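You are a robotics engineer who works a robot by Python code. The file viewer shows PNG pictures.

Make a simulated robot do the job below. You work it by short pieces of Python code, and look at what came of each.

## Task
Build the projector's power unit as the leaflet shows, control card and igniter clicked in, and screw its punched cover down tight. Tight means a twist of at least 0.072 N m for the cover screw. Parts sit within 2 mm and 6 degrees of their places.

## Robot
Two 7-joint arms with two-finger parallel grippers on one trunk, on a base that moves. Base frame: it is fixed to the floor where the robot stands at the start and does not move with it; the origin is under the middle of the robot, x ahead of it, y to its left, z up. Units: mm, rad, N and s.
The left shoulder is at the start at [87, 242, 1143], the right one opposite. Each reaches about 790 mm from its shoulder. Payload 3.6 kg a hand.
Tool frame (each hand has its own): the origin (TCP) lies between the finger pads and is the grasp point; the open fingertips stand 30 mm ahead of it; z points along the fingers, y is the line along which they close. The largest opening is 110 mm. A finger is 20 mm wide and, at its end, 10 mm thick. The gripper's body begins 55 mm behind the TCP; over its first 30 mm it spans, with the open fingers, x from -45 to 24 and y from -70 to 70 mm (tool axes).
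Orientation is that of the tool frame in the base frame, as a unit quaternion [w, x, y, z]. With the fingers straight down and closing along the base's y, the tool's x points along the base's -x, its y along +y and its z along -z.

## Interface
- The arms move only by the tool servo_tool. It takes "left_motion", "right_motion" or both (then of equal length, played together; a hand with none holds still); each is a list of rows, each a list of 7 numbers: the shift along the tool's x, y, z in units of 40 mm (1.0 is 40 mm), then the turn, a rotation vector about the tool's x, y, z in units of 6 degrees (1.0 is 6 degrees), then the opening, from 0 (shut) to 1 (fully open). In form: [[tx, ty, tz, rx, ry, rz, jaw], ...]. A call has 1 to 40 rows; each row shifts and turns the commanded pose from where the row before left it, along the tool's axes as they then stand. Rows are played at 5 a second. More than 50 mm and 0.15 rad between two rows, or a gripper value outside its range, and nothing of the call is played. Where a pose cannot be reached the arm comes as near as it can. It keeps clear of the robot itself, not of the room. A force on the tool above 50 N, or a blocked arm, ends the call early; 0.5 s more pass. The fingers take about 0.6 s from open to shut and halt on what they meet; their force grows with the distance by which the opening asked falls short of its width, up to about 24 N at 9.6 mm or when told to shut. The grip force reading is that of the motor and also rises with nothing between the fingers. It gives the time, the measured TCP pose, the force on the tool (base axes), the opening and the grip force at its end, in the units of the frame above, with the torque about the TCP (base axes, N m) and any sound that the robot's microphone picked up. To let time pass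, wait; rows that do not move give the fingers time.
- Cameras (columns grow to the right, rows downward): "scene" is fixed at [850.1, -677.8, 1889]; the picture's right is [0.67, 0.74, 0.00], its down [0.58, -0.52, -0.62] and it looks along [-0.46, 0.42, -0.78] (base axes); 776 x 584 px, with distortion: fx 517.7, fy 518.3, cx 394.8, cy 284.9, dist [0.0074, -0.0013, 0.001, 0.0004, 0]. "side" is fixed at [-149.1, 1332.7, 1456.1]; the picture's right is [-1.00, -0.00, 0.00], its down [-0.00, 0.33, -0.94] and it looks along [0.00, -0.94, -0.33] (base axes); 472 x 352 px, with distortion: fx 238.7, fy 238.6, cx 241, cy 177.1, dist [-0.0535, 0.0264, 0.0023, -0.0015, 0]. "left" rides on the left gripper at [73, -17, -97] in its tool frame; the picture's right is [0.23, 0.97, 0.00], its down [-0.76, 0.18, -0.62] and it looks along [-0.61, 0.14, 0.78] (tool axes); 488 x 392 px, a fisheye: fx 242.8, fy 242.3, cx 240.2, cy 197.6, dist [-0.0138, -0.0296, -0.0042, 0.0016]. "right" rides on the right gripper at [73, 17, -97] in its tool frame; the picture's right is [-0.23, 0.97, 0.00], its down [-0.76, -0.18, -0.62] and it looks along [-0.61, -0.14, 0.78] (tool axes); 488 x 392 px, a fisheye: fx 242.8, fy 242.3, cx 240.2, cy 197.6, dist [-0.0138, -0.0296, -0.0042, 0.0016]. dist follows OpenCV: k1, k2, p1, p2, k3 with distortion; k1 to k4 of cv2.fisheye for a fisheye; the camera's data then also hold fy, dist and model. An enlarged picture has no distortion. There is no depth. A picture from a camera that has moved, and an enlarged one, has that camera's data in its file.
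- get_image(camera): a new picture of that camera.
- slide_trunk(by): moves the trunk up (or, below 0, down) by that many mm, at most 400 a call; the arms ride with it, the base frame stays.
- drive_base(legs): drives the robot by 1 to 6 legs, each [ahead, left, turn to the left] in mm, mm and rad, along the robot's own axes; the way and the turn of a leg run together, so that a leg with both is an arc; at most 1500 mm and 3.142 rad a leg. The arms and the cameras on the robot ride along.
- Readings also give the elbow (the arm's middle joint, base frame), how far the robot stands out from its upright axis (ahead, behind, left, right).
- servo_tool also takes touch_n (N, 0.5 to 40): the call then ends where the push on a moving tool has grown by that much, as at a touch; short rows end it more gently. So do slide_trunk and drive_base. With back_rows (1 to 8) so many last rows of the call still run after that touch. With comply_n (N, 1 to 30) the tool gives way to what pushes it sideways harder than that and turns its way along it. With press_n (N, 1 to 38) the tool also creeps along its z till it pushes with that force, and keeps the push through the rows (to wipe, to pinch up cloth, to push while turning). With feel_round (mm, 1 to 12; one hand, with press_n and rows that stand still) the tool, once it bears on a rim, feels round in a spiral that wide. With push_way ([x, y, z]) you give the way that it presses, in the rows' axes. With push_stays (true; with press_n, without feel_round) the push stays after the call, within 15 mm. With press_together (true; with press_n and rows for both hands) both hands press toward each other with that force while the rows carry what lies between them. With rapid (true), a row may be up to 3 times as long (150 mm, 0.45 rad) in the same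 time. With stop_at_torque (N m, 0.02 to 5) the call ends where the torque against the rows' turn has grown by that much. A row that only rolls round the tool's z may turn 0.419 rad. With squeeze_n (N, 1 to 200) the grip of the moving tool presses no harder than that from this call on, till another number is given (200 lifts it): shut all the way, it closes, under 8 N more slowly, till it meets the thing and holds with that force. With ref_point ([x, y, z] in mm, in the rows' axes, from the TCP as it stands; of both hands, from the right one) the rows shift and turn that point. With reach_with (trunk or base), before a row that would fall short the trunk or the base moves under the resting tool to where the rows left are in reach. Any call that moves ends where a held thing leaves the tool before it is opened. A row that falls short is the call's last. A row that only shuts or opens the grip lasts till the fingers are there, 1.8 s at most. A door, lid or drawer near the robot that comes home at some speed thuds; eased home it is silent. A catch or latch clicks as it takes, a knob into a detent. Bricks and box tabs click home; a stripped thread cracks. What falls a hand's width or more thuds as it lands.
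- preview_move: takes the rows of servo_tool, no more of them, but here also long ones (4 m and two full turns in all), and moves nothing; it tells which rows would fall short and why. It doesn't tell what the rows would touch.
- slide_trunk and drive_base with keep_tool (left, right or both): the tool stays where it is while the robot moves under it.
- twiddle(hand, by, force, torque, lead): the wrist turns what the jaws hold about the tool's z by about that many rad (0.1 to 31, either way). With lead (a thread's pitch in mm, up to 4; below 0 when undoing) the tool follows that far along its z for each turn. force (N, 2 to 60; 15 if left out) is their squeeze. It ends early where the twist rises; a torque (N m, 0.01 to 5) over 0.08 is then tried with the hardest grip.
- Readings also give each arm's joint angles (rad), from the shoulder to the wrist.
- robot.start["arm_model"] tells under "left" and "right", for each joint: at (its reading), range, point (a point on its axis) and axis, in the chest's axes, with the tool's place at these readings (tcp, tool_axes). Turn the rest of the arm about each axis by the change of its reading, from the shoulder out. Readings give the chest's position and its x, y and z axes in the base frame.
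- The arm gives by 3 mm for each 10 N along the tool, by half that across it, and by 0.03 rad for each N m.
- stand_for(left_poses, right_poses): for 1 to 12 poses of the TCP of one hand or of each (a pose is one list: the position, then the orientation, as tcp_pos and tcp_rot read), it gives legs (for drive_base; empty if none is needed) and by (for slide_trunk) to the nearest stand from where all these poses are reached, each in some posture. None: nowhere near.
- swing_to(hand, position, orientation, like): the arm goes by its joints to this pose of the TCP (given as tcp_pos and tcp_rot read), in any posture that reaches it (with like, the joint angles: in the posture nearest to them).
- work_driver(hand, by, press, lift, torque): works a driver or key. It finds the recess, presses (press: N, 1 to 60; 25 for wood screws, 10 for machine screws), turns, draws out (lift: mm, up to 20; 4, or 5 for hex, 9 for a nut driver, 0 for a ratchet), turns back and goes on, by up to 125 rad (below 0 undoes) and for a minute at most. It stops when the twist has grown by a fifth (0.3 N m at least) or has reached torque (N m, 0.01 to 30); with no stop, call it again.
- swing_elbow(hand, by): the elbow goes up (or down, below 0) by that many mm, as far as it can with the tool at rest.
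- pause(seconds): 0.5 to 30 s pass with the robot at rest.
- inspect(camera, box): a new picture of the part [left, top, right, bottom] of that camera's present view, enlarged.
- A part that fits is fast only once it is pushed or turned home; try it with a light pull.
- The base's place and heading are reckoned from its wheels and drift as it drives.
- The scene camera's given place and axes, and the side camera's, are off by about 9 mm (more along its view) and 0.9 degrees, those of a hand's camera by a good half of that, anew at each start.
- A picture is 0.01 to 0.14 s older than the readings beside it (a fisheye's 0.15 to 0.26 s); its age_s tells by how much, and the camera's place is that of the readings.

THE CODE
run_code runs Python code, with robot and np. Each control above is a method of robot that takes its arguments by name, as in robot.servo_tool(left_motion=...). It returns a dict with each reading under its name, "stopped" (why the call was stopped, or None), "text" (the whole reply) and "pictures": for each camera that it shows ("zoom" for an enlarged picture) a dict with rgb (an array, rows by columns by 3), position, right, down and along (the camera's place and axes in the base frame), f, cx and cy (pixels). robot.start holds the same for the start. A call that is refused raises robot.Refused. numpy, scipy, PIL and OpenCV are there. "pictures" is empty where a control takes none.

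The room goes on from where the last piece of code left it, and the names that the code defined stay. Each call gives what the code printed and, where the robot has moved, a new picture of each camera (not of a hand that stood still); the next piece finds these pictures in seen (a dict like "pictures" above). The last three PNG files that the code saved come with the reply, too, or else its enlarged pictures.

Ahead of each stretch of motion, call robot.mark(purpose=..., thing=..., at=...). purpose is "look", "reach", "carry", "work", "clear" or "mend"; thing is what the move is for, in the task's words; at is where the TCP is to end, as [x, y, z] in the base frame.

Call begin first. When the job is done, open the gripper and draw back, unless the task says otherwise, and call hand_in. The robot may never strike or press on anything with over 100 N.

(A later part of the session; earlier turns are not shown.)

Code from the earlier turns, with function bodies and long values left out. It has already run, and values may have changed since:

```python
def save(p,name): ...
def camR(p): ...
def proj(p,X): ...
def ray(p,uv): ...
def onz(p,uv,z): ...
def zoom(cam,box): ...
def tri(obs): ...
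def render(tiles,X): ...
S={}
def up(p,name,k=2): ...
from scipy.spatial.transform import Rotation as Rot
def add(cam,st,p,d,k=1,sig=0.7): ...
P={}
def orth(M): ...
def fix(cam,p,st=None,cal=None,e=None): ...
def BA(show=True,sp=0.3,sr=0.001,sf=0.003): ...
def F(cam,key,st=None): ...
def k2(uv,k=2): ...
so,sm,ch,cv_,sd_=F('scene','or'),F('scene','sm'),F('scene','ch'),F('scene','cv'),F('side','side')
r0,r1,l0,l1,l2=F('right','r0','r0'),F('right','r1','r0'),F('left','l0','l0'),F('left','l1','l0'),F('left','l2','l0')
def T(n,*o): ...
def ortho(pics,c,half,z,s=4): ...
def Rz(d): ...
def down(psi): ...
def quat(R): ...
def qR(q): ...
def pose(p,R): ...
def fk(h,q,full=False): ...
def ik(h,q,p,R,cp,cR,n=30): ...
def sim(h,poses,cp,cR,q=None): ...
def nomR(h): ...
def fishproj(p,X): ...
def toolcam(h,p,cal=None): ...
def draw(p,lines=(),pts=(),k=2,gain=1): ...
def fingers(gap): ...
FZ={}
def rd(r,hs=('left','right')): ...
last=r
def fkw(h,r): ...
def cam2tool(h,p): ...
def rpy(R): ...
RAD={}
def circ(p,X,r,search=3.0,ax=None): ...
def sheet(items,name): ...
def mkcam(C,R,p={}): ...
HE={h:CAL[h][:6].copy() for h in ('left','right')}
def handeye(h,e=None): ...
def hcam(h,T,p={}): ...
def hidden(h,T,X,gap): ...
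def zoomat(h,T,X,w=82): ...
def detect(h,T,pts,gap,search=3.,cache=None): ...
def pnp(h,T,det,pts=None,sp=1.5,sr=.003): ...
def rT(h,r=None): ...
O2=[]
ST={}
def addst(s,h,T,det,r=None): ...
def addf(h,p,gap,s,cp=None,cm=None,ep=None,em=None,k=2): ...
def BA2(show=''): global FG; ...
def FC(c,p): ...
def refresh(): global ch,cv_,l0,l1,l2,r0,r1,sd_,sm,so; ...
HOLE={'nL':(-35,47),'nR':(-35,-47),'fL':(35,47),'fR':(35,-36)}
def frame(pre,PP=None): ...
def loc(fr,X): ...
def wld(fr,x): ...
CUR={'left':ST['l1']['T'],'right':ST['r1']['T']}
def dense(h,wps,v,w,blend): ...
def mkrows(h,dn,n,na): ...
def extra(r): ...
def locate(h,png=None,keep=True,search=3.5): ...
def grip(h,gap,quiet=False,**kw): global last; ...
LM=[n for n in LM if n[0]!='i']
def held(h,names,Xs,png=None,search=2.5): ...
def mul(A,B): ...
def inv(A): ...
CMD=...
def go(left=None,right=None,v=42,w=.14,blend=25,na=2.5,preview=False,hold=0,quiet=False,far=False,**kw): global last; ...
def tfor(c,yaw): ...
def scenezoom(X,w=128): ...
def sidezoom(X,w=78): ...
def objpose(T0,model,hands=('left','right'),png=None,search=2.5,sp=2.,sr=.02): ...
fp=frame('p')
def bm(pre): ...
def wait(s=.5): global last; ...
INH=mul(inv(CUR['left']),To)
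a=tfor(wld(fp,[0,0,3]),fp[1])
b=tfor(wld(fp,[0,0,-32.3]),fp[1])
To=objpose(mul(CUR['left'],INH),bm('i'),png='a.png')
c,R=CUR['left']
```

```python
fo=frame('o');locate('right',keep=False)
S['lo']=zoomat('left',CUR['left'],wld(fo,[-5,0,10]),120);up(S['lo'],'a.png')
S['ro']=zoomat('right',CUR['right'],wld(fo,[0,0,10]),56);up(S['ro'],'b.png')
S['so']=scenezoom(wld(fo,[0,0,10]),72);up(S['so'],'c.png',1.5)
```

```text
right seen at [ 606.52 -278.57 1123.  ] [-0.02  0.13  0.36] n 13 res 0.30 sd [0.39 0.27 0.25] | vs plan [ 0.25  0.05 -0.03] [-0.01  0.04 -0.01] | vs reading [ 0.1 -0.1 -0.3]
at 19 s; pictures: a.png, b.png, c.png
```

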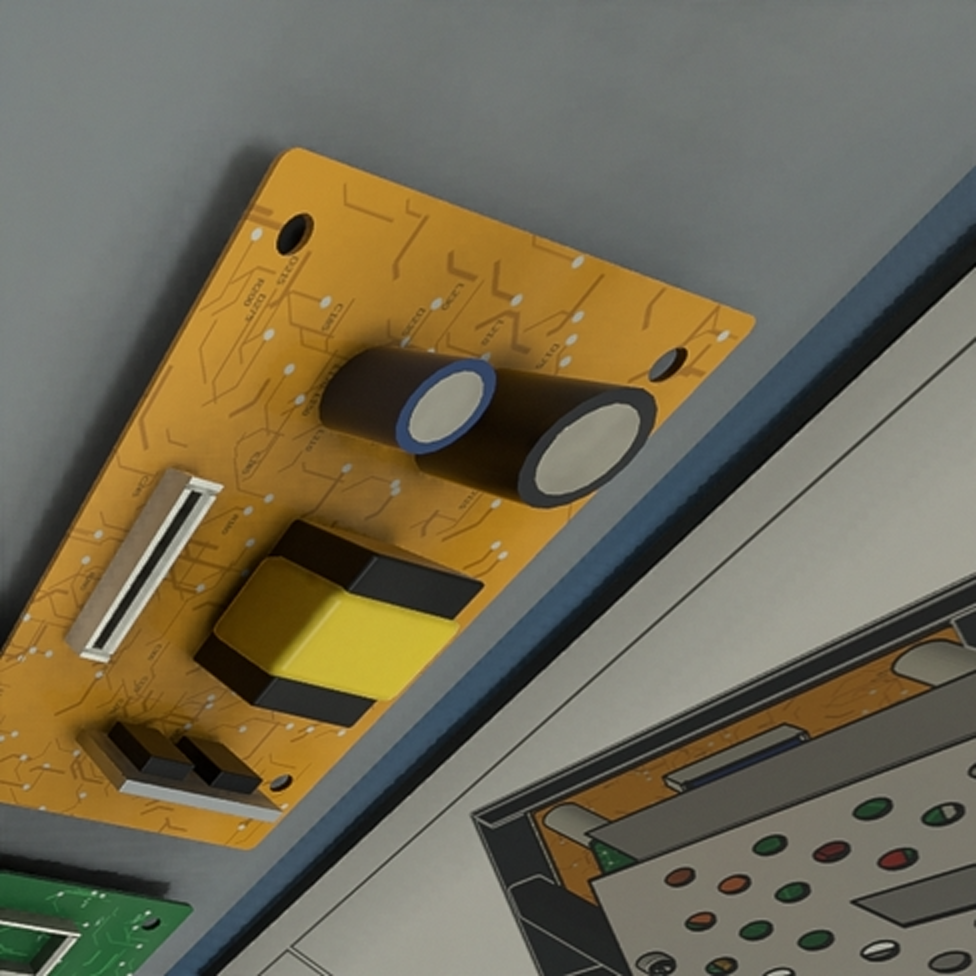

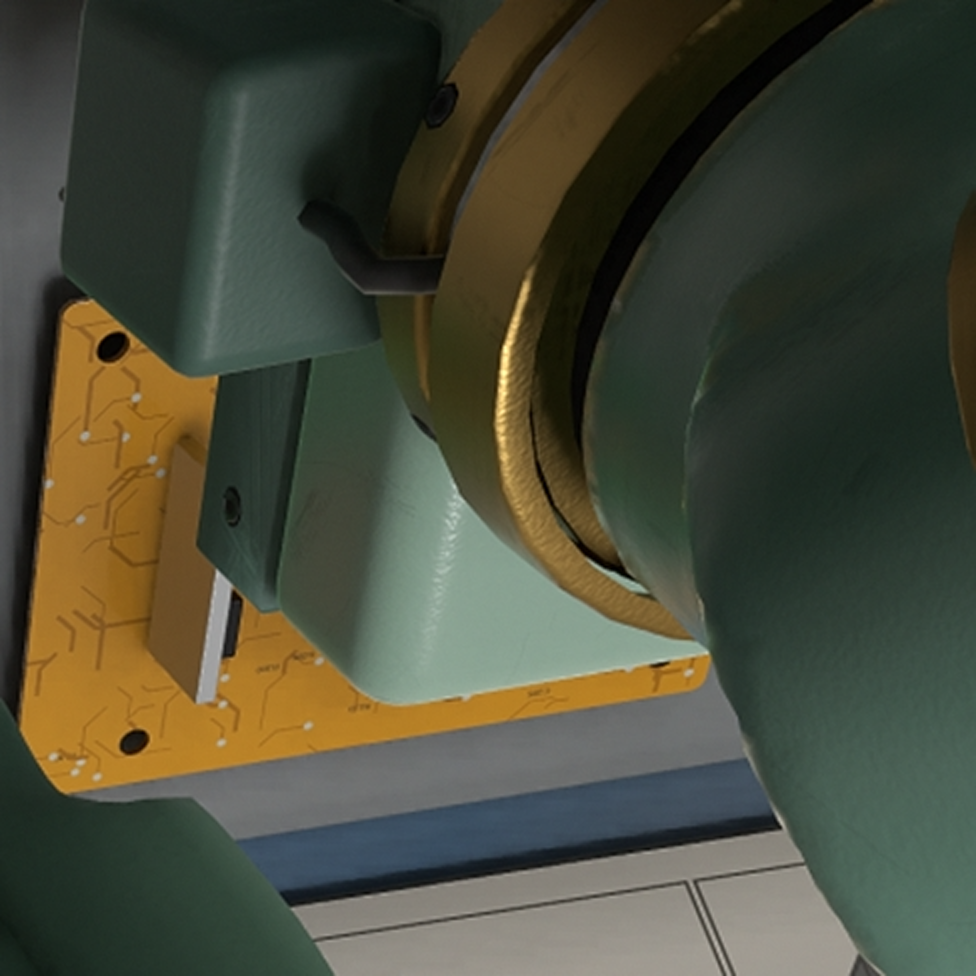

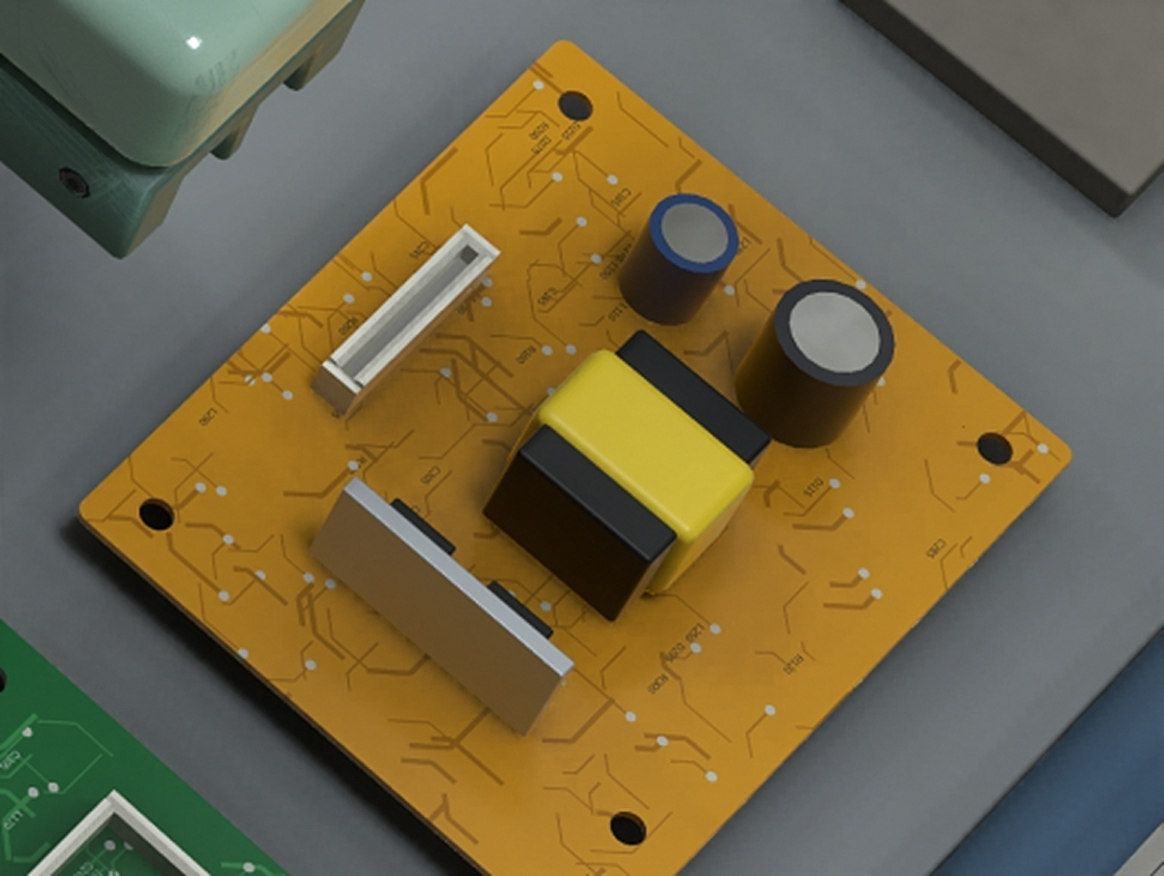

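```python
def TL(n,fr,*o):
    X,e=tri(o);print(n,loc(fr,X).round(2),np.round(e,2));return loc(fr,X)
for n,a,b in [('core nL',(376,554),(640,329)),('core fL',(486,583),(773,438)),('core nR',(254,702),(518,452)),('core fR',(350,727),(653,565)),('slot nL',(193,477),(467,225)),('slot fL',(223,485),(500,253)),('slot nR',(80,655),(322,365)),('slot fR',(106,662),(356,395)),('blue',(446,406),(694,232)),('black',(589,448),(834,332)),('sink nR',(121,788),(346,487)),('sink fR',(275,823),(563,674)),('yel nR',(280,675),(535,415)),('yel fR',(392,703),(688,545)),('yel fL',(462,622),(757,475))]:
    TL(n,fo,(S['lo'],k2(a)),(S['so'],k2(b,1.5)))
print(fo)
```

```text
core nL [-5.7  13.65 18.97] [0.06 0.06]
core fL [15.91 13.82 18.79] [0.01 0.01]
core nR [ -5.53 -13.38  18.66] [0.21 0.21]
core fR [ 16.22 -13.67  18.61] [0.2 0.2]
slot nL [-32.69  16.1    6.92] [0.06 0.06]
slot fL [-27.02  16.12   6.82] [0.01 0.01]
slot nR [-32.8  -15.98   6.71] [0.04 0.04]
slot fR [-26.98 -16.15   6.63] [0.03 0.03]
blue [-10.    33.1   16.04] [0.03 0.03]
black [12.08 33.14 19.02] [0.16 0.16]
sink nR [-17.74 -35.25  19.02] [0.06 0.06]
sink fR [ 17.92 -35.8   19.54] [0. 0.]
yel nR [-6.9  -7.64 20.17] [0.69 0.69]
yel fR [17.93 -7.82 19.59] [0.34 0.34]
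yel fL [17.75  7.57 19.  ] [0.01 0.01]
(array([739.599, -49.204, 834.245]), np.float64(-0.9515873537602445), np.float64(1.0007241774426943))
at 19 s; pictures: none, as the robot has not moved
```

```python
def fl(x): return [float(v) for v in x]
CMD['left']=(CUR['left'][0]+[.2,0,0],CUR['left'][1])
c,R=CUR['left']
robot.mark(purpose='clear',thing='insulating sheet',at=fl(c+[0,0,45]))
grip('left',12,quiet=True)
g=wld(fo,[5.2,0,36.])
robot.mark(purpose='reach',thing='orange power board',at=fl(g))
go(left=[(c+[0,0,48],R,16),(g+[0,0,46],down(fo[1]-90),40),(g,down(fo[1]-90),40)],far=True,v=26,blend=26,na=3.5,hold=2)
locate('left','a.png');locate('right',keep=False)
up(scenezoom(wld(fp,[0,0,-30]),90),'b.png',1.5)
```

```text
t 22.2 stopped None
left [746.4, -49.0, 871.2] rpy [  0.     0.16 -90.81] F [0.0, 0.8, 0.2] T [-0.01, 0.0, 0.01] gap 39.9 gf 0.1 q [1.401, 0.29, -1.337, 1.527, 1.923, -2.066, 0.283]
  > left_mean force: [-0.09, -0.03, 0.11]
  > right_mean force: [0.06, -0.02, -0.44]
  > left joints allow a turn about the tool's z of: [3.491, -3.316]
left seen at [746.15 -49.1  870.67] [  0.01   0.23 -90.82] n 4 res 0.45 sd [0.14 0.09 0.16] | vs plan [1.35 0.19 0.43] [0.01 0.23 0.13] | vs reading [-0.2 -0.1 -0.5]
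station l8
right seen at [ 606.52 -278.63 1123.03] [-0.01  0.12  0.36] n 15 res 0.30 sd [0.33 0.25 0.24] | vs plan [ 0.01 -0.07  0.03] [ 0.01 -0.01  0.  ] | vs reading [ 0.2 -0.2 -0.4]
at 22 s; pictures: scene, left, side, a.png, b.png
```

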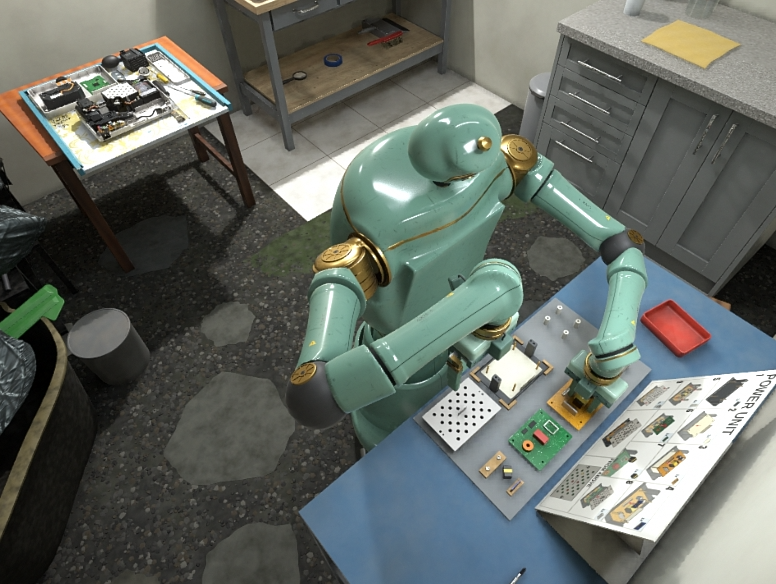

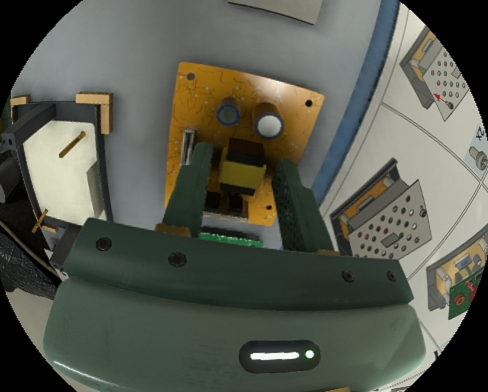

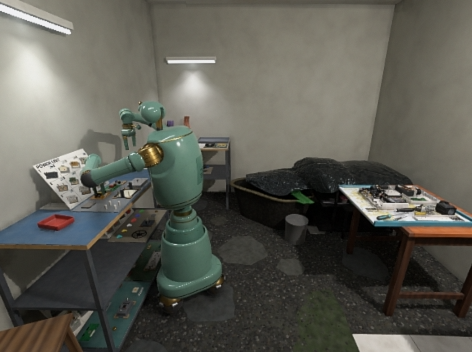

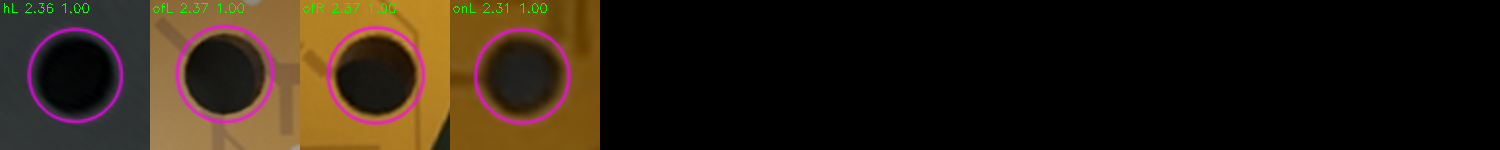

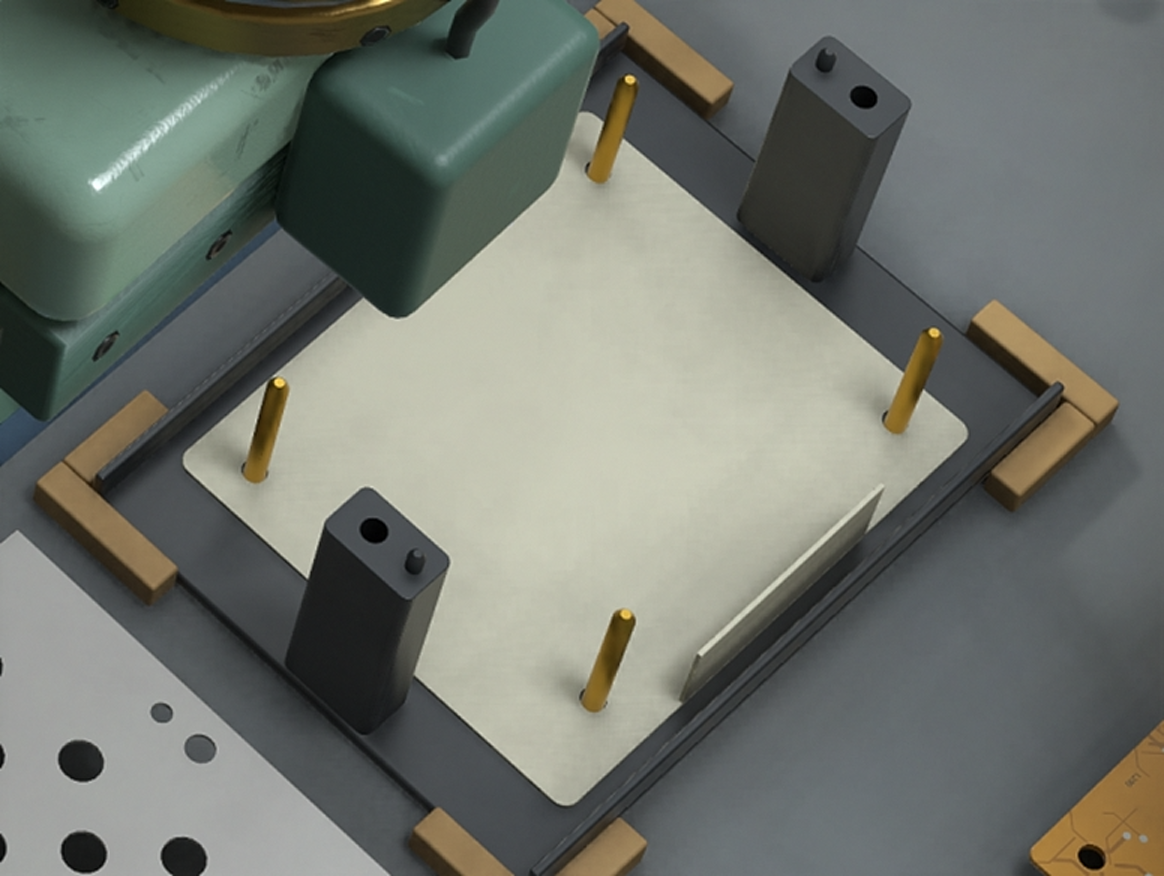

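```python
grip('left',0)
LM=[n for n in LM if n[0]!='o']
To=objpose((fo[0]+[1.2,0,0],Rz(fo[1])),bm('o'))
INH=mul(inv(CUR['left']),To);CMD['left']=(CUR['left'][0]-[.5,0,0],CUR['left'][1])
tg=tfor(wld(fp,[0,0,8]),fp[1]);print(tg[0],rpy(tg[1]))
assert 20<last['left_finger_gap']<28
robot.mark(purpose='carry',thing='orange power board',at=fl(tg[0]-[0,0,39]))
c=CMD['left'][0]
go(left=[([c[0],c[1],942],None),([tg[0][0],tg[0][1],947],tg[1]),(tg[0],tg[1])],far=True,v=32,blend=22,na=3.5,hold=3)
locate('left','b.png');locate('right',keep=False)
To=objpose(mul(CUR['left'],INH),bm('o'),png='a.png')
```

```text
t 22.9 stopped None
left [746.3, -49.1, 871.6] rpy [  0.     0.32 -90.81] F [-1.6, 0.1, 1.2] T [-0.02, -0.01, 0.03] gap 25.2 gf 24.0 q [1.403, 0.29, -1.337, 1.527, 1.925, -2.066, 0.284]
  > left_mean force: [-0.22, 0.18, 0.5]
  > right_mean force: [-0.13, -0.2, -0.2]
  > left joints allow a turn about the tool's z of: [3.491, -3.316]
object in chassis frame [148.41  50.1  -27.23] [-0.03 -0.28 -0.1 ] n 7 res 1.83 sd [0.07 0.06 0.14] [0.18 0.26 0.07]
[597.122 -96.778 905.874] [  0.03   0.51 -90.72]
t 25.9 stopped None
left [596.8, -96.6, 905.8] rpy [  0.     0.16 -90.81] F [-0.4, 0.1, -1.5] T [0.0, 0.0, -0.03] gap 25.2 gf 23.5 q [1.545, 0.243, -1.52, 2.025, 2.068, -2.039, 0.859]
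  > left_mean force: [0.12, -0.1, -1.27]
  > right_mean force: [0.44, -0.28, 0.16]
  > left joints allow a turn about the tool's z of: [4.189, -3.316]
left seen at [595.93 -97.92 905.39] [ -0.03   0.22 -90.98] n 2 res 0.13 sd [0.14 0.1  0.56] | vs plan [-1.19 -1.14 -0.49] [-0.07 -0.29 -0.26] | vs reading [-0.9 -1.3 -0.4]
station l9
right seen at [ 606.5  -278.5  1123.08] [-0.02  0.13  0.36] n 13 res 0.28 sd [0.34 0.32 0.24] | vs plan [-0.02  0.13  0.05] [-0.02  0.01 -0.  ] | vs reading [ 0.1 -0.  -0.3]
object in chassis frame [-0.87 -1.2   7.5 ] [-0.17 -0.21 -0.19] n 7 res 0.55 sd [0.05 0.06 0.13] [0.21 0.26 0.05]
at 26 s; pictures: scene, left, side, b.png, a.png
```

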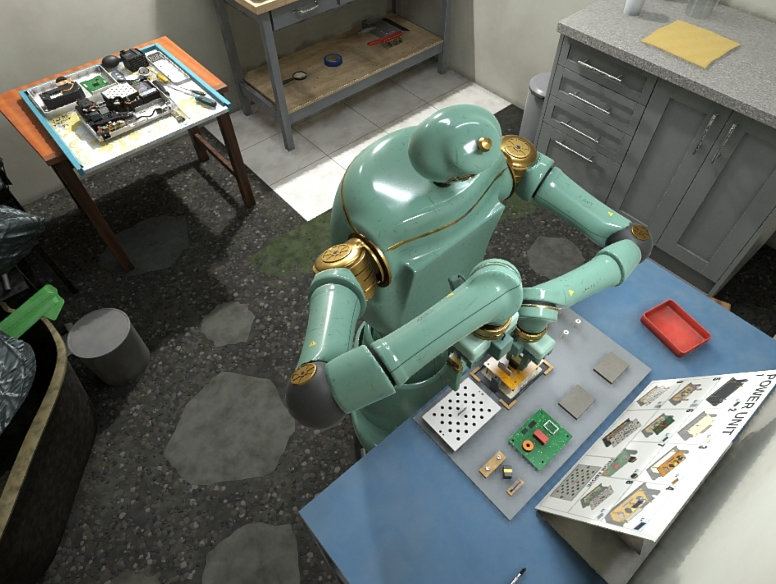

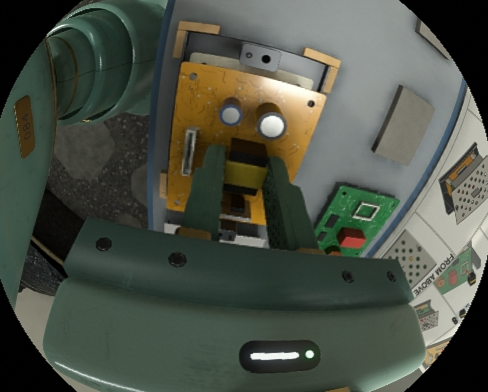

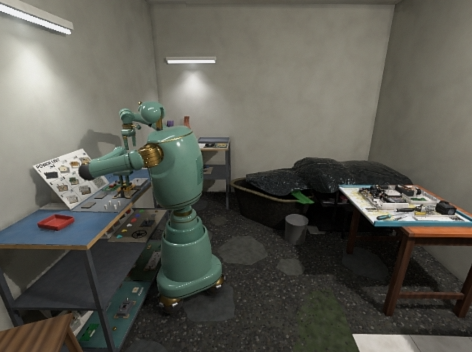

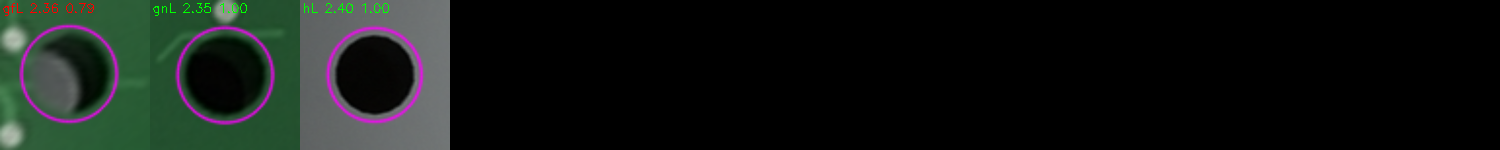

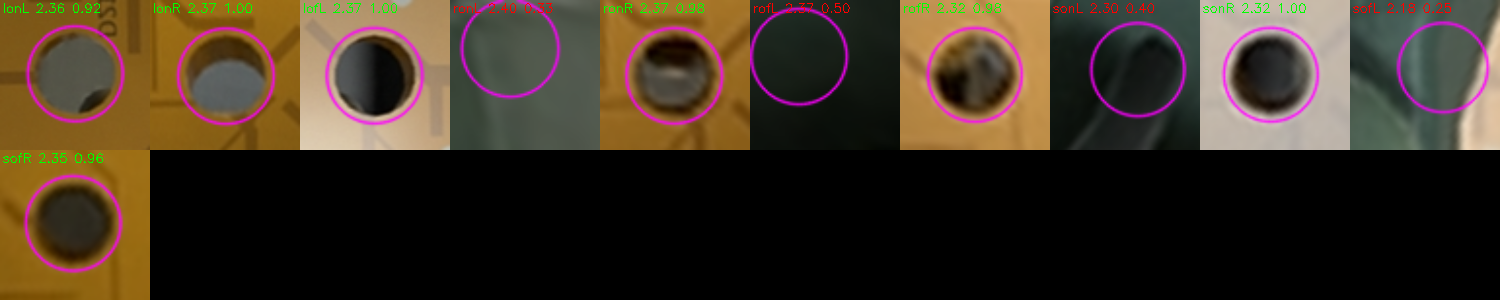

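```python
INH=mul(inv(CUR['left']),To)
c,R=CUR['left'];R2=Rz(.12)@R;dd=Rz(fp[1])@np.array([.85,1.0,0])
go(left=[(c+dd+[0,0,-3],R2),(c+dd+[0,0,-38.6],R2)],v=3.5,blend=1.5,na=3,touch_n=8)
wait();extra(last);locate('left');print(loc(fp,mul(CUR['left'],INH)[0]))
up(zoomat('right',CUR['right'],wld(fp,[0,0,-30]),100),'a.png')
```

```text
t 29.2 stopped None
left [596.6, -95.7, 869.6] rpy [  0.     0.16 -90.81] F [0.4, 0.7, -0.9] T [0.01, -0.01, -0.03] gap 25.2 gf 24.1 q [1.435, 0.251, -1.539, 2.0, 1.944, -2.028, 0.815]
  > left joints allow a turn about the tool's z of: [4.189, -2.269]
  > left_mean force: [0.27, -0.07, -1.09]
  > right_mean force: [0.17, -0.13, -0.52]
left seen at [596.38 -96.62 868.  ] [  0.02   0.23 -90.87] n 2 res 0.07 sd [0.16 0.12 0.55] | vs plan [-0.42  0.32  1.21] [ 0.05  0.01 -0.01] | vs reading [-0.1 -0.9 -1.6]
station l10
[ -0.446   0.132 -29.886]
at 30 s; pictures: scene, left, side, a.png
```

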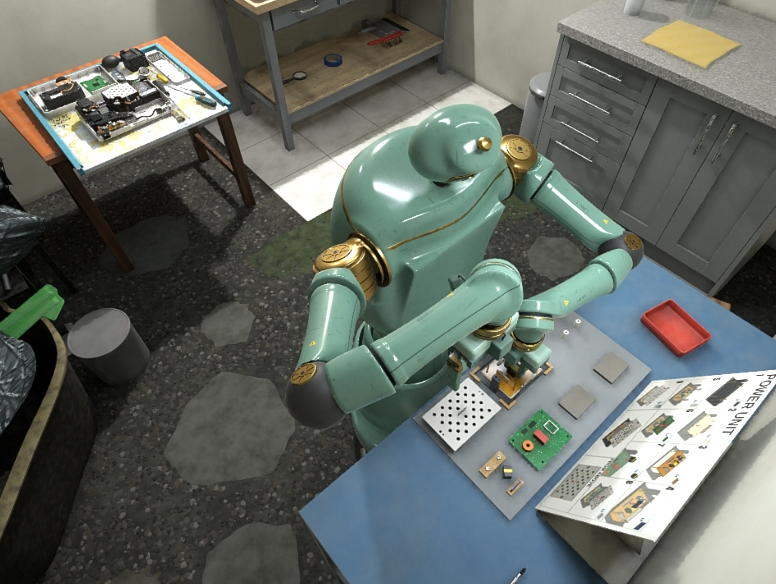

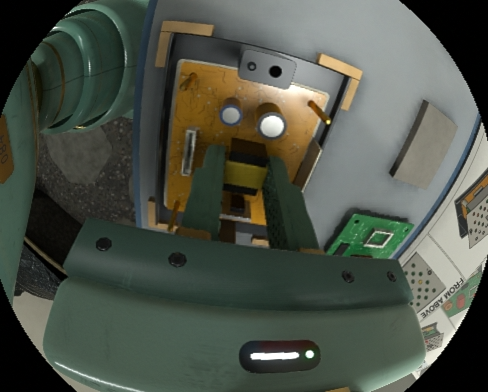

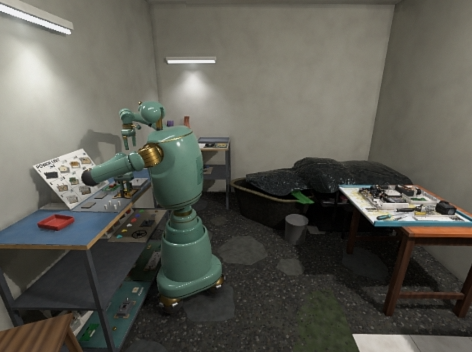

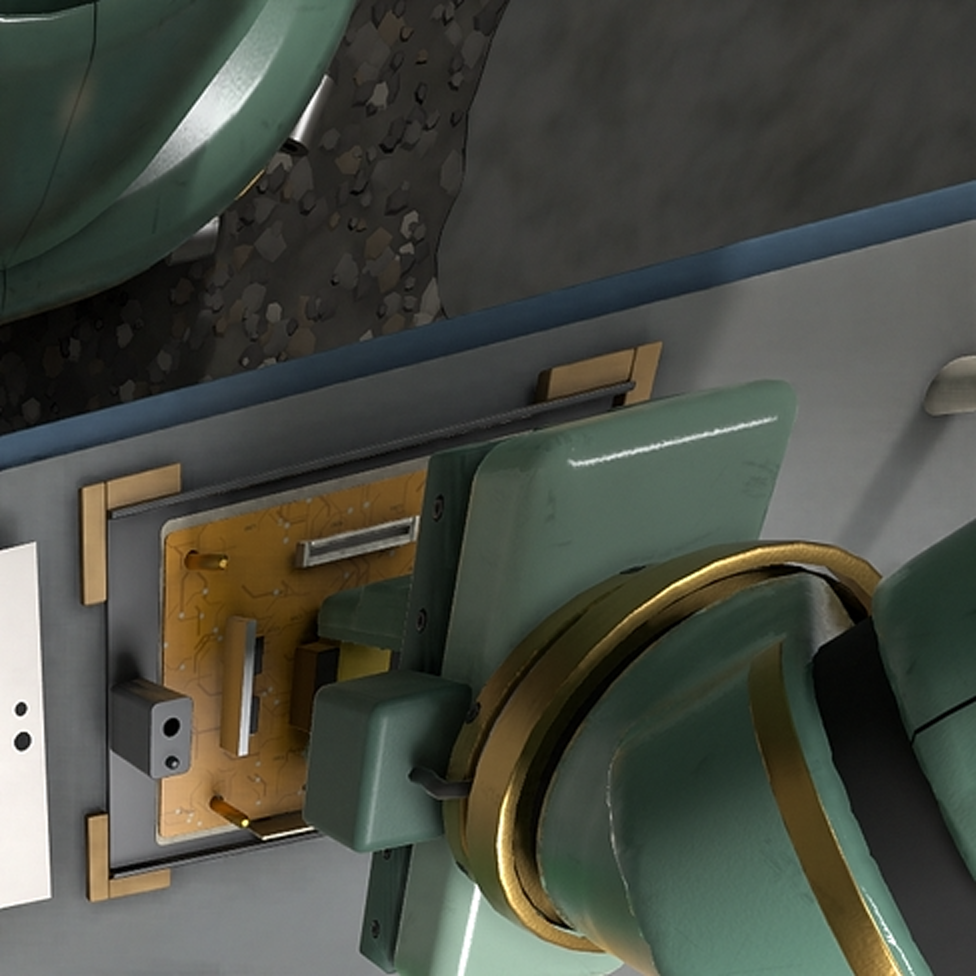

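```python
c,R=CUR['left']
go(left=[(c+[0,0,-2.6],R)],v=1.2,na=1,touch_n=3,hold=2)
grip('left',38,quiet=True)
CUR['left']=CMD['left']=(c+[0,0,-2],R)
card=np.array([766.3,-296.,844.])
robot.mark(purpose='reach',thing='control card',at=fl(card+[0,0,21]))
c=CMD['left'][0]
WL=[(c+[0,0,72],R,38),([P['snL'][0],P['snL'][1],945],down(-1),26)]
WR=[(card+[-15,0,125],down(-80),24),(card+[0,0,48],down(-91),14)]
go(left=WL,right=WR,far=True,preview=True)
go(left=WL,right=WR,far=True,blend=28,hold=3,na=3)
locate('left');locate('right','a.png')
z=zoomat('right',CUR['right'],card+[-8,0,0]);FZ['r2']=z
save(draw(toolcam('right',z,np.r_[HE['right'],0]),fingers(last['right_finger_gap']),gain=1.4),'b.png')
up(scenezoom(wld(fp,[0,0,-30]),90),'c.png',1.5)
```

```text
OFF left [0.823 0.415 3.103]
t 31.1 stopped stopped in row 4 (left hand): the force on the tool changed by as much as was asked; the commanded pose now lies on the row's line, as far along as the tool got
left [597.2, -96.2, 868.5] rpy [  0.     0.16 -90.81] F [-0.4, 0.2, -1.9] T [-0.01, -0.01, -0.01] gap 25.2 gf 24.6 q [1.433, 0.253, -1.541, 1.997, 1.941, -2.026, 0.81]
  > left joints allow a turn about the tool's z of: [4.189, -2.269]
  > stopped in row 4 (left hand): the force on the tool changed by as much as was asked; the commanded pose now lies on the row's line, as far along as the tool got
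16 every row is in reach
t 35.7 stopped None
left [561.3, 119.2, 945.6] rpy [ 0.23  0.11 -0.8 ] F [0.0, -0.7, 0.1] T [0.0, 0.01, -0.01] gap 26.4 gf 0.1 q [1.848, 1.054, -1.693, 2.508, 2.143, -1.834, 2.007]
right [763.7, -296.2, 892.1] rpy [  0.     0.16 -90.65] F [-0.6, 0.0, 0.3] T [0.02, 0.0, 0.03] gap 14.0 gf 0.0 q [1.592, 0.696, -1.524, 1.667, -2.286, 1.847, -1.166]
  > left_mean force: [-0.06, 0.12, 0.19]
  > right_mean force: [-0.02, -0.04, 0.18]
  > left joints allow a turn about the tool's z of: [5.585, -1.047]
  > right joints allow a turn about the tool's z of: [4.538, -1.92]
left seen at [561.47 119.55 945.24] [ 0.08  0.24 -0.85] n 5 res 0.41 sd [0.25 0.26 0.31] | vs plan [-0.82  0.62  0.24] [0.08 0.24 0.15] | vs reading [ 0.2  0.4 -0.4]
station l11
right seen at [ 763.67 -296.7   891.71] [ -0.15   0.18 -90.76] n 10 res 0.29 sd [0.1  0.1  0.32] | vs plan [-2.63 -0.7  -0.29] [-0.15  0.18  0.24] | vs reading [-0.  -0.5 -0.4]
station r12
at 36 s; pictures: scene, right, left, side, a.png, b.png, c.png
```

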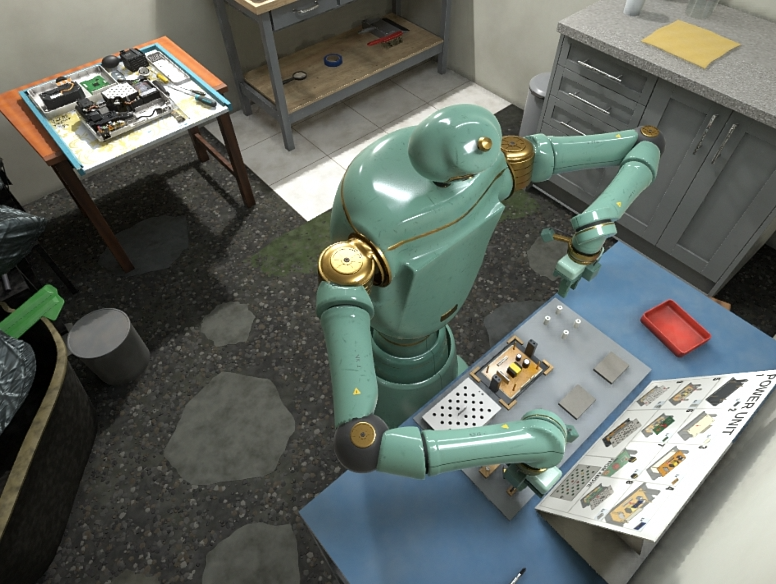

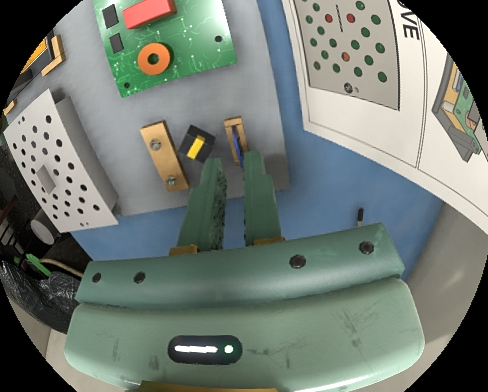

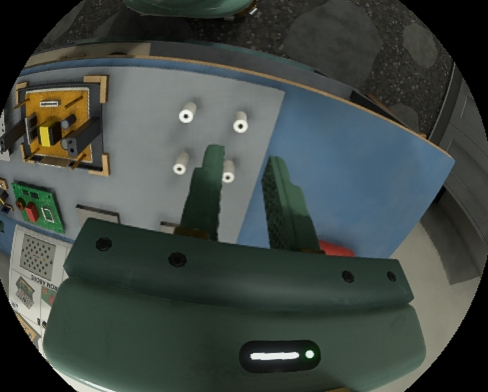

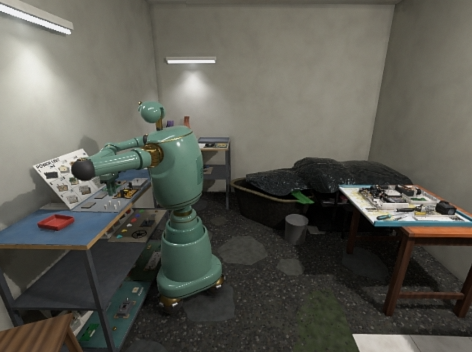

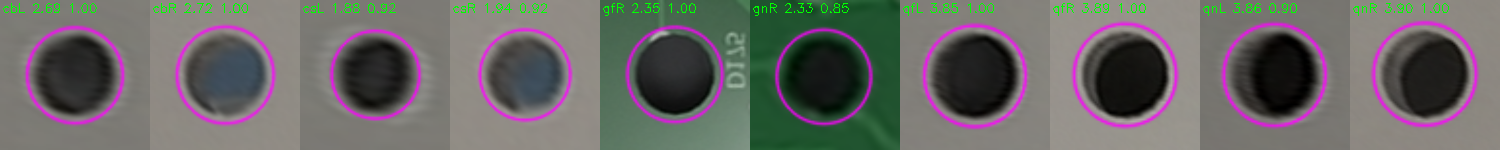

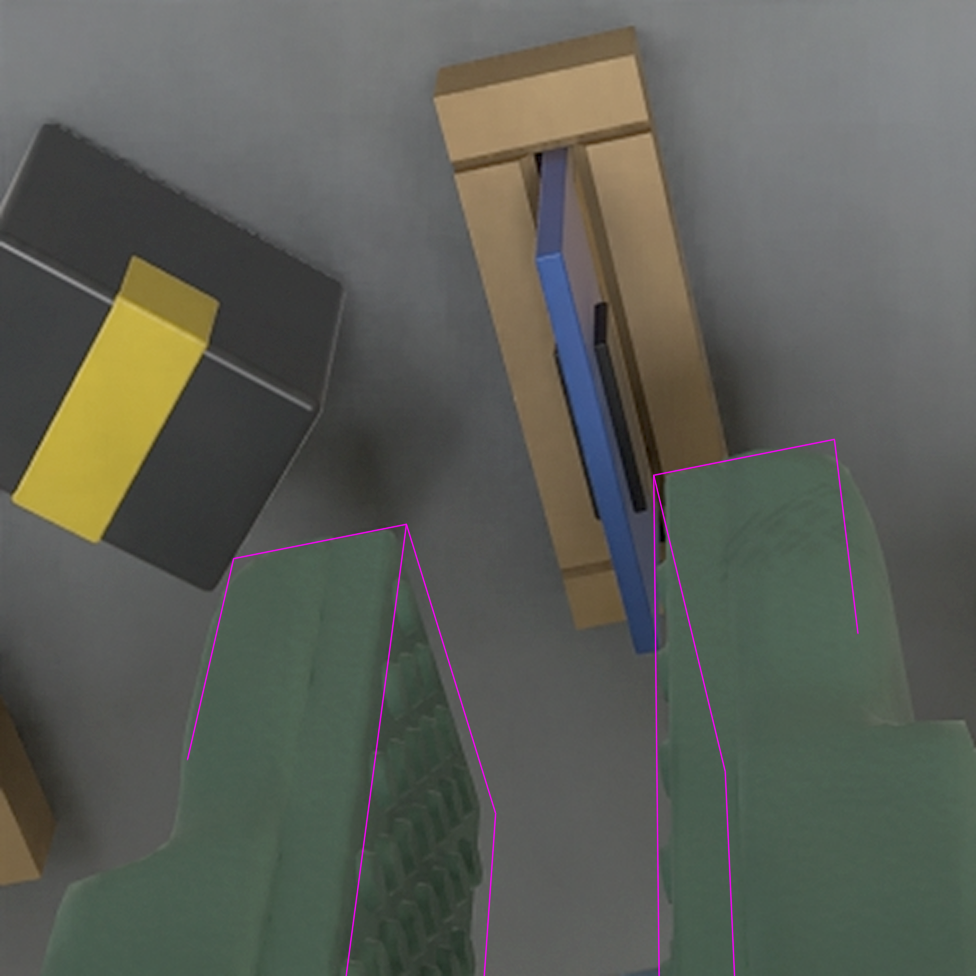

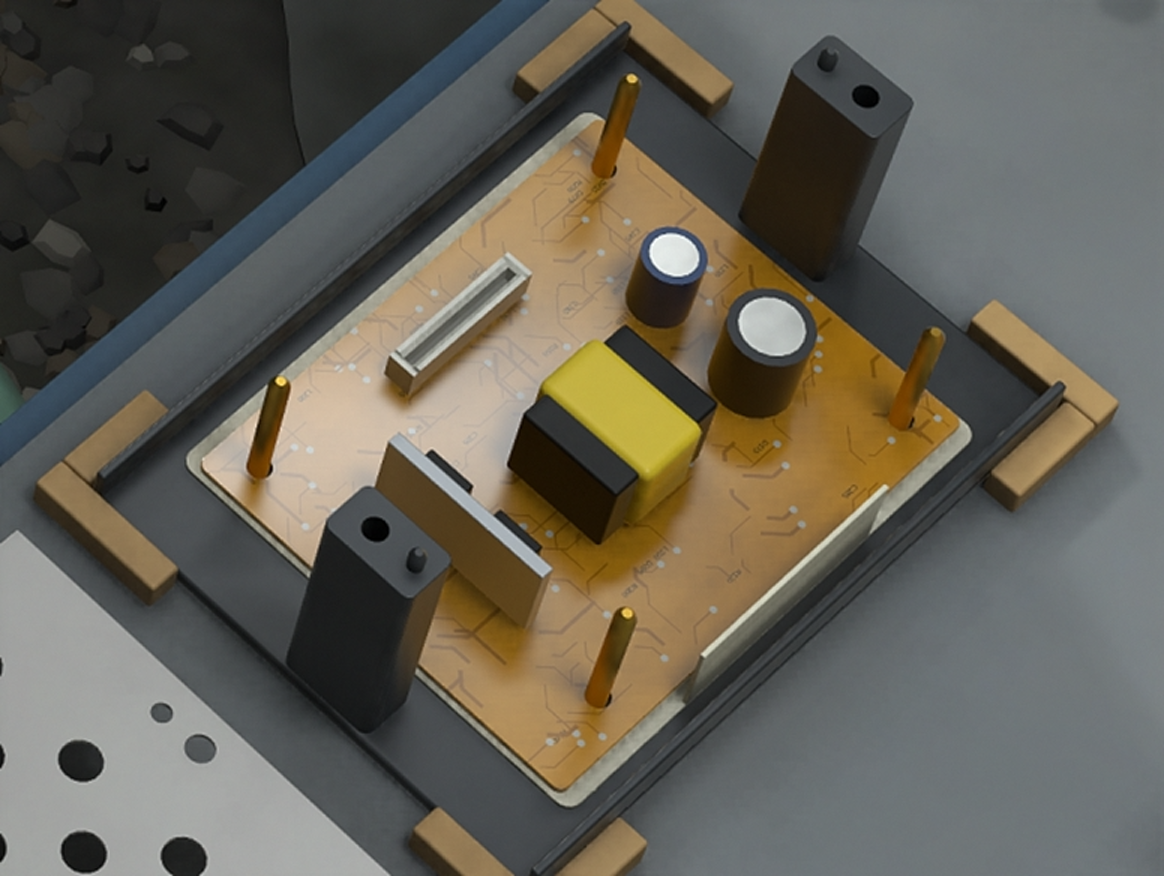

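```python
O2=[o for o in O2 if not(o[2][0]=='h' and o[0] in('l6','l7','l8','l9','l10','l11'))]
for s in ('l9','l10'):
    O2=[o for o in O2 if o[0]!=s];ST.pop(s)
addf('right',FZ['r2'],14,-1,(394,529),(480,810));addf('right',FZ['r2'],14,1,(666,473))
BA2();CUR['left']=ST['l11']['T'];CUR['right']=ST['r12']['T'];refresh()
fp=frame('p');fp0=fp;CHL={n:loc(fp,P[n]) for n in P if n[0] in 'hp'};print(CHL)
for k in HOLE: RAD['p'+k]=0.9
def chassis():
    global fp
    zs=scenezoom(fp[0]);A=[];B=[]
    for n in ('hL','hR'):
        d=circ(zs,wld(fp,CHL[n]),2.4,1.5)
        if d['ok']>.85 and abs(d['r']-2.39)<.1: A.append(CHL[n]);B.append(d['X'])
    A=np.array(A);B=np.array(B);th=fp[1]
    if len(A)==0: print('chassis hidden');return
    if len(A)==2: a=A[0]-A[1];b=B[0]-B[1];th=np.degrees(np.arctan2(b[1],b[0])-np.arctan2(a[1],a[0]))
    fp=(B.mean(0)-Rz(th)@A.mean(0),th)
    for n in CHL: P[n]=wld(fp,CHL[n])
    print('chassis',len(A),fp[0].round(2),round(th,2),'moved',(fp[0]-fp0[0]).round(2))
chassis()
locate('left',keep=False)
S['l11']=zoomat('left',CUR['left'],wld(fp,[-15,5,-25]),56);up(S['l11'],'a.png')
S['s11']=scenezoom(wld(fp,[-15,5,-25]),48);up(S['s11'],'b.png',1.5)
z=hcam('right',CUR['right'],FZ['r2'])
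cL=T('card top L',(z,k2((549,257))),(sm,(368.5,425.5)),(l0,k2((122,913))))
cR=T('card top R',(z,k2((648,652))),(sm,(311,485)),(l0,k2((40,904))))
print(onz(z,[k2((549,257)),k2((648,652))],(cL[2]+cR[2])/2))
T('ign far corner',(z,k2((319,412))),(sm,(317,402)));T('ign R corner',(z,k2((213,591))),(sm,(270,400)))
T('holder fL',(z,k2((637,56))),(sm,(387,440)));T('holder nL',(z,k2((434,98))),(sm,(358,412)));print(P['mnR'])
```

```text
rms 0.19 [('side', 'cfL', array([-1. ,  0.2])), ('side', 'cnR', array([ 0.9, -0.2])), ('scene', 'pfR', array([-0.8, -0.2]))] fingers [ 0.8  0.9  0.8 -0.5 -4.   3.2 -0.5  0.1 -1.   0.9  0.4 -0.3 -0.9  0.3 -0.   0.5  0.4 -0.3  0.9  2.1  0.3 -6.2  2.7 -5.2  0.5 -0.   0.7  0.5  0.2  0.6  0.9
 -0.4  0.3  1.6] [ 9.673  0.716 30.008]
[-3.63  0.26 -4.45] [ 1.4 -7.7 -9.5] sd [0.18 0.19 0.27] [1.  1.2 0.8]
[ 2.78 -2.21 -9.58] [ 5.5 -2.7  8.8] sd [0.2  0.22 0.28] [1.2 1.3 0.9]
scene [-0.9  -8.29 13.31] [-11.   -1.6  -1.5]
side [-10.4   -2.73  -3.04] [3.  4.2 0.6]
l0 [-3.55  1.82 -1.08] [-2.6  3.2  5.6]
r0 [-2.53  0.04  0.28] [0.8 0.2 4.1]
l1 [ 0.04  0.46 -0.18] [-0.3 -1.8 -1.2]
r1 [-0.46  0.62  0.44] [ 2.2  0.  -0.6]
l2 [-0.3  -0.33  0.44] [-1.9  3.4  4. ]
l3 [-0.19 -0.17 -0.62] [ 0.3 -0.4  0.3]
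l4 [ 1.01 -0.79  3.13] [ 1.9 -2.5  0.6]
l5 [ 0.58 -0.41  1.05] [0.9 0.5 2.7]
l6 [ 0.62 -0.12 -0.46] [-0.   0.4 -0.6]
l7 [ 0.04  0.11 -0.19] [ 1.3  1.2 -0.6]
l8 [-0.37 -0.13  0.12] [-0.8  0.1  0.2]
l11 [ 0.27  0.02 -0.05] [-0.2  0.5 -0.4]
r12 [-0.11 -0.24  0.19] [-1.4  0.3 -1.1]
{'hL': array([ 0.086, 64.9  , 17.345]), 'hR': array([  0.016, -65.093,  17.363]), 'pfL': array([34.831, 47.014, -0.003]), 'pfR': array([ 34.947, -36.108,  -0.006]), 'pnL': array([-34.896,  47.044,   0.004]), 'pnR': array([-34.883, -46.95 ,   0.005])}
chassis 2 [591.39 -96.38 862.26] -0.85 moved [-0.29  0.22  0.  ]
left seen at [561.47 119.04 945.8 ] [ 0.3   0.16 -0.75] n 6 res 0.34 sd [0.2  0.14 0.26] | vs plan [-0.1  -0.18  0.25] [0.09 0.02 0.07] | vs reading [ 0.2 -0.2  0.2]
card top L [ 765.7 -281.   843.6] [0.1 0.3 0.3]
card top R [ 765.8 -309.   844.4] [0.6 0.7 0.8]
[[ 765.714 -280.903  843.992]
 [ 765.271 -308.744  843.992]]
ign far corner [ 749.5 -287.4  843.9] [0. 0.]
ign R corner [ 738.8 -298.3  843.4] [0.2 0.2]
holder fL [ 772.2 -275.1  831.1] [0.1 0.1]
holder nL [ 759.6 -274.9  830.7] [0.1 0.1]
[ 520.718 -345.157  824.765]
at 36 s; pictures: a.png, b.png
```

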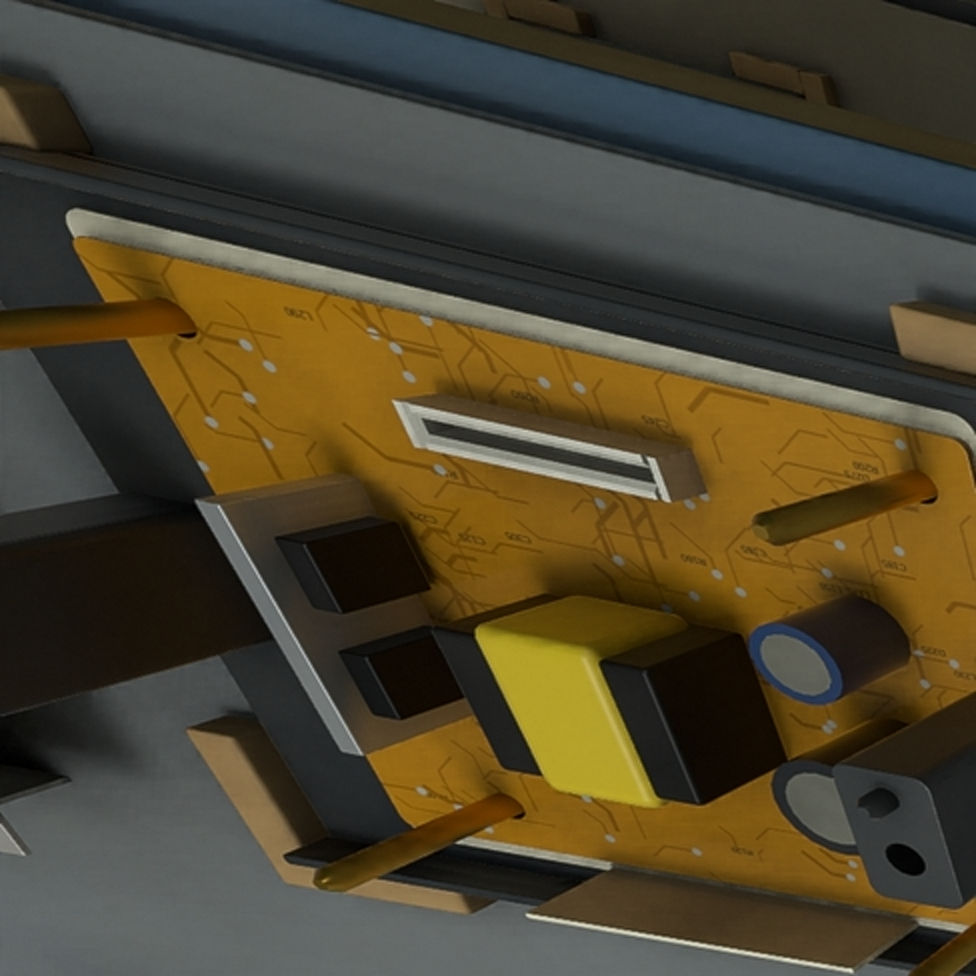

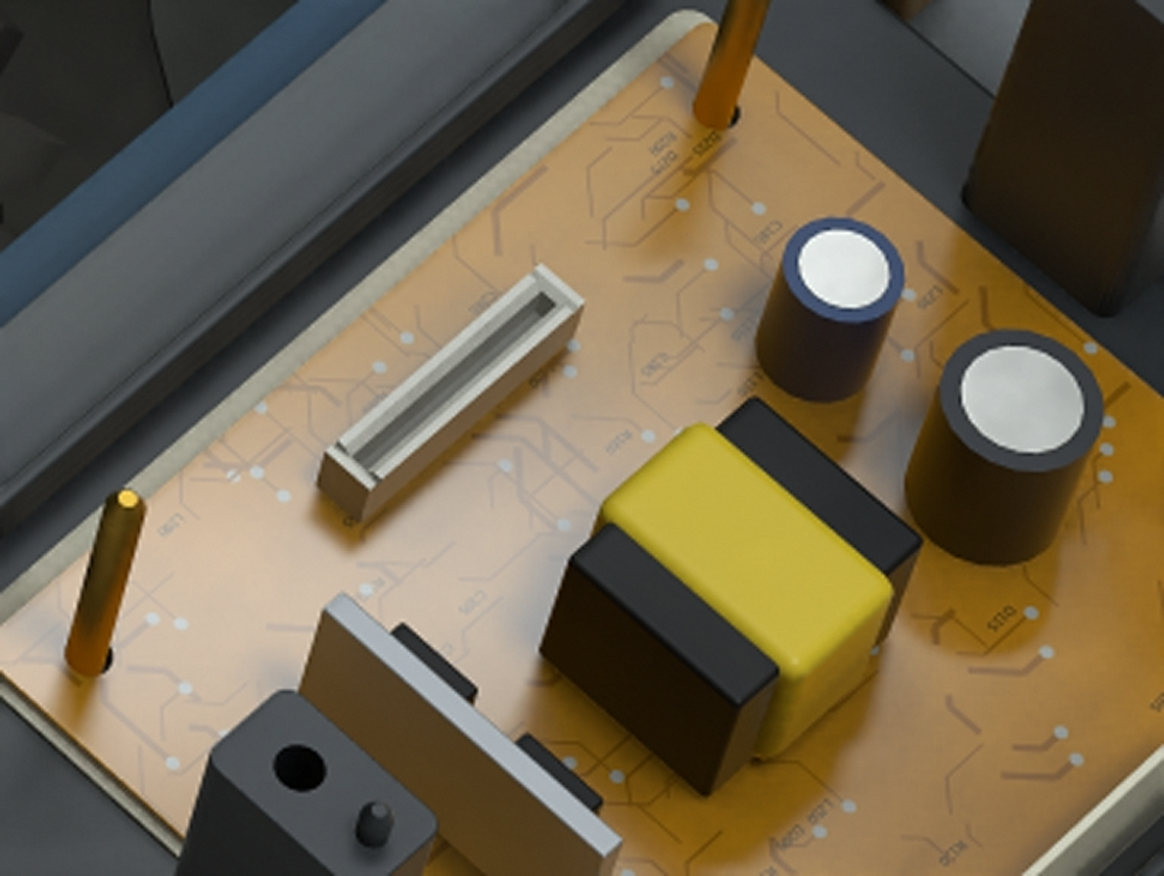

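```python
SL=[TL(n,fp,(S['l11'],k2(a)),(S['s11'],k2(b,1.5))) for n,a,b in [('nL',(655,453),(540,263)),('fL',(672,502),(585,301)),('nR',(392,400),(326,451)),('fR',(413,447),(370,490)),('blue',(795,663),(844,269)),('sink nR',(195,501),(327,607)),('core nL',(600,662),(755,396)),('core fL',(665,800),(924,541)),('pin nL',(760,533),(0,0))][:-1]]
slot=wld(fp,np.mean(SL[:4],0));print(slot,np.mean(SL[:4],0))
def onplane(p,uv,X0,n):
    d=ray(p,uv);t=((X0-p['position'])@n)/(d@n);return p['position']+d*np.asarray(t)[...,None]
cc=(np.array([765.5,-294.85,843.9]),-0.9);nx=Rz(-.9)[:,0];ny=Rz(-.9)[:,1]
print('chip far side',loc(cc,onplane(z,[k2((606,302)),k2((605,343)),k2((594,345))],wld(cc,[0,6,0]),ny)),loc(cc,onplane(z,[k2((646,510))],wld(cc,[0,-6,0]),ny)))
print('end face',loc(cc,onplane(z,[k2((543,153)),k2((568,148)),k2((537,258)),k2((561,255))],wld(cc,[0,14,0]),ny)))
```

```text
nL [-32.97  16.68 -24.47] [0.27 0.27]
fL [-26.78  16.65 -24.15] [0.02 0.02]
nR [-32.54 -15.6  -24.05] [0.07 0.07]
fR [-26.65 -15.7  -23.93] [0.04 0.04]
blue [ -9.77  33.43 -15.08] [0.18 0.18]
sink nR [-17.44 -35.17 -11.58] [0.09 0.09]
core nL [-5.67 11.68 -8.9 ] [1.4 1.4]
core fL [15.78 11.85 -9.37] [1.3 1.3]
[561.666 -95.431 838.11 ] [-29.733   0.506 -24.15 ]
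chip far side [[ 1.539  6.    -9.858]
 [ 1.541  6.    -4.01 ]
 [ 0.844  6.    -4.041]] [[ 1.554 -6.    -4.192]]
end face [[ -0.833  14.    -15.904]
 [  0.798  14.    -15.853]
 [ -0.722  14.      0.002]
 [  0.738  14.      0.28 ]]
at 36 s; pictures: none, as the robot has not moved
```

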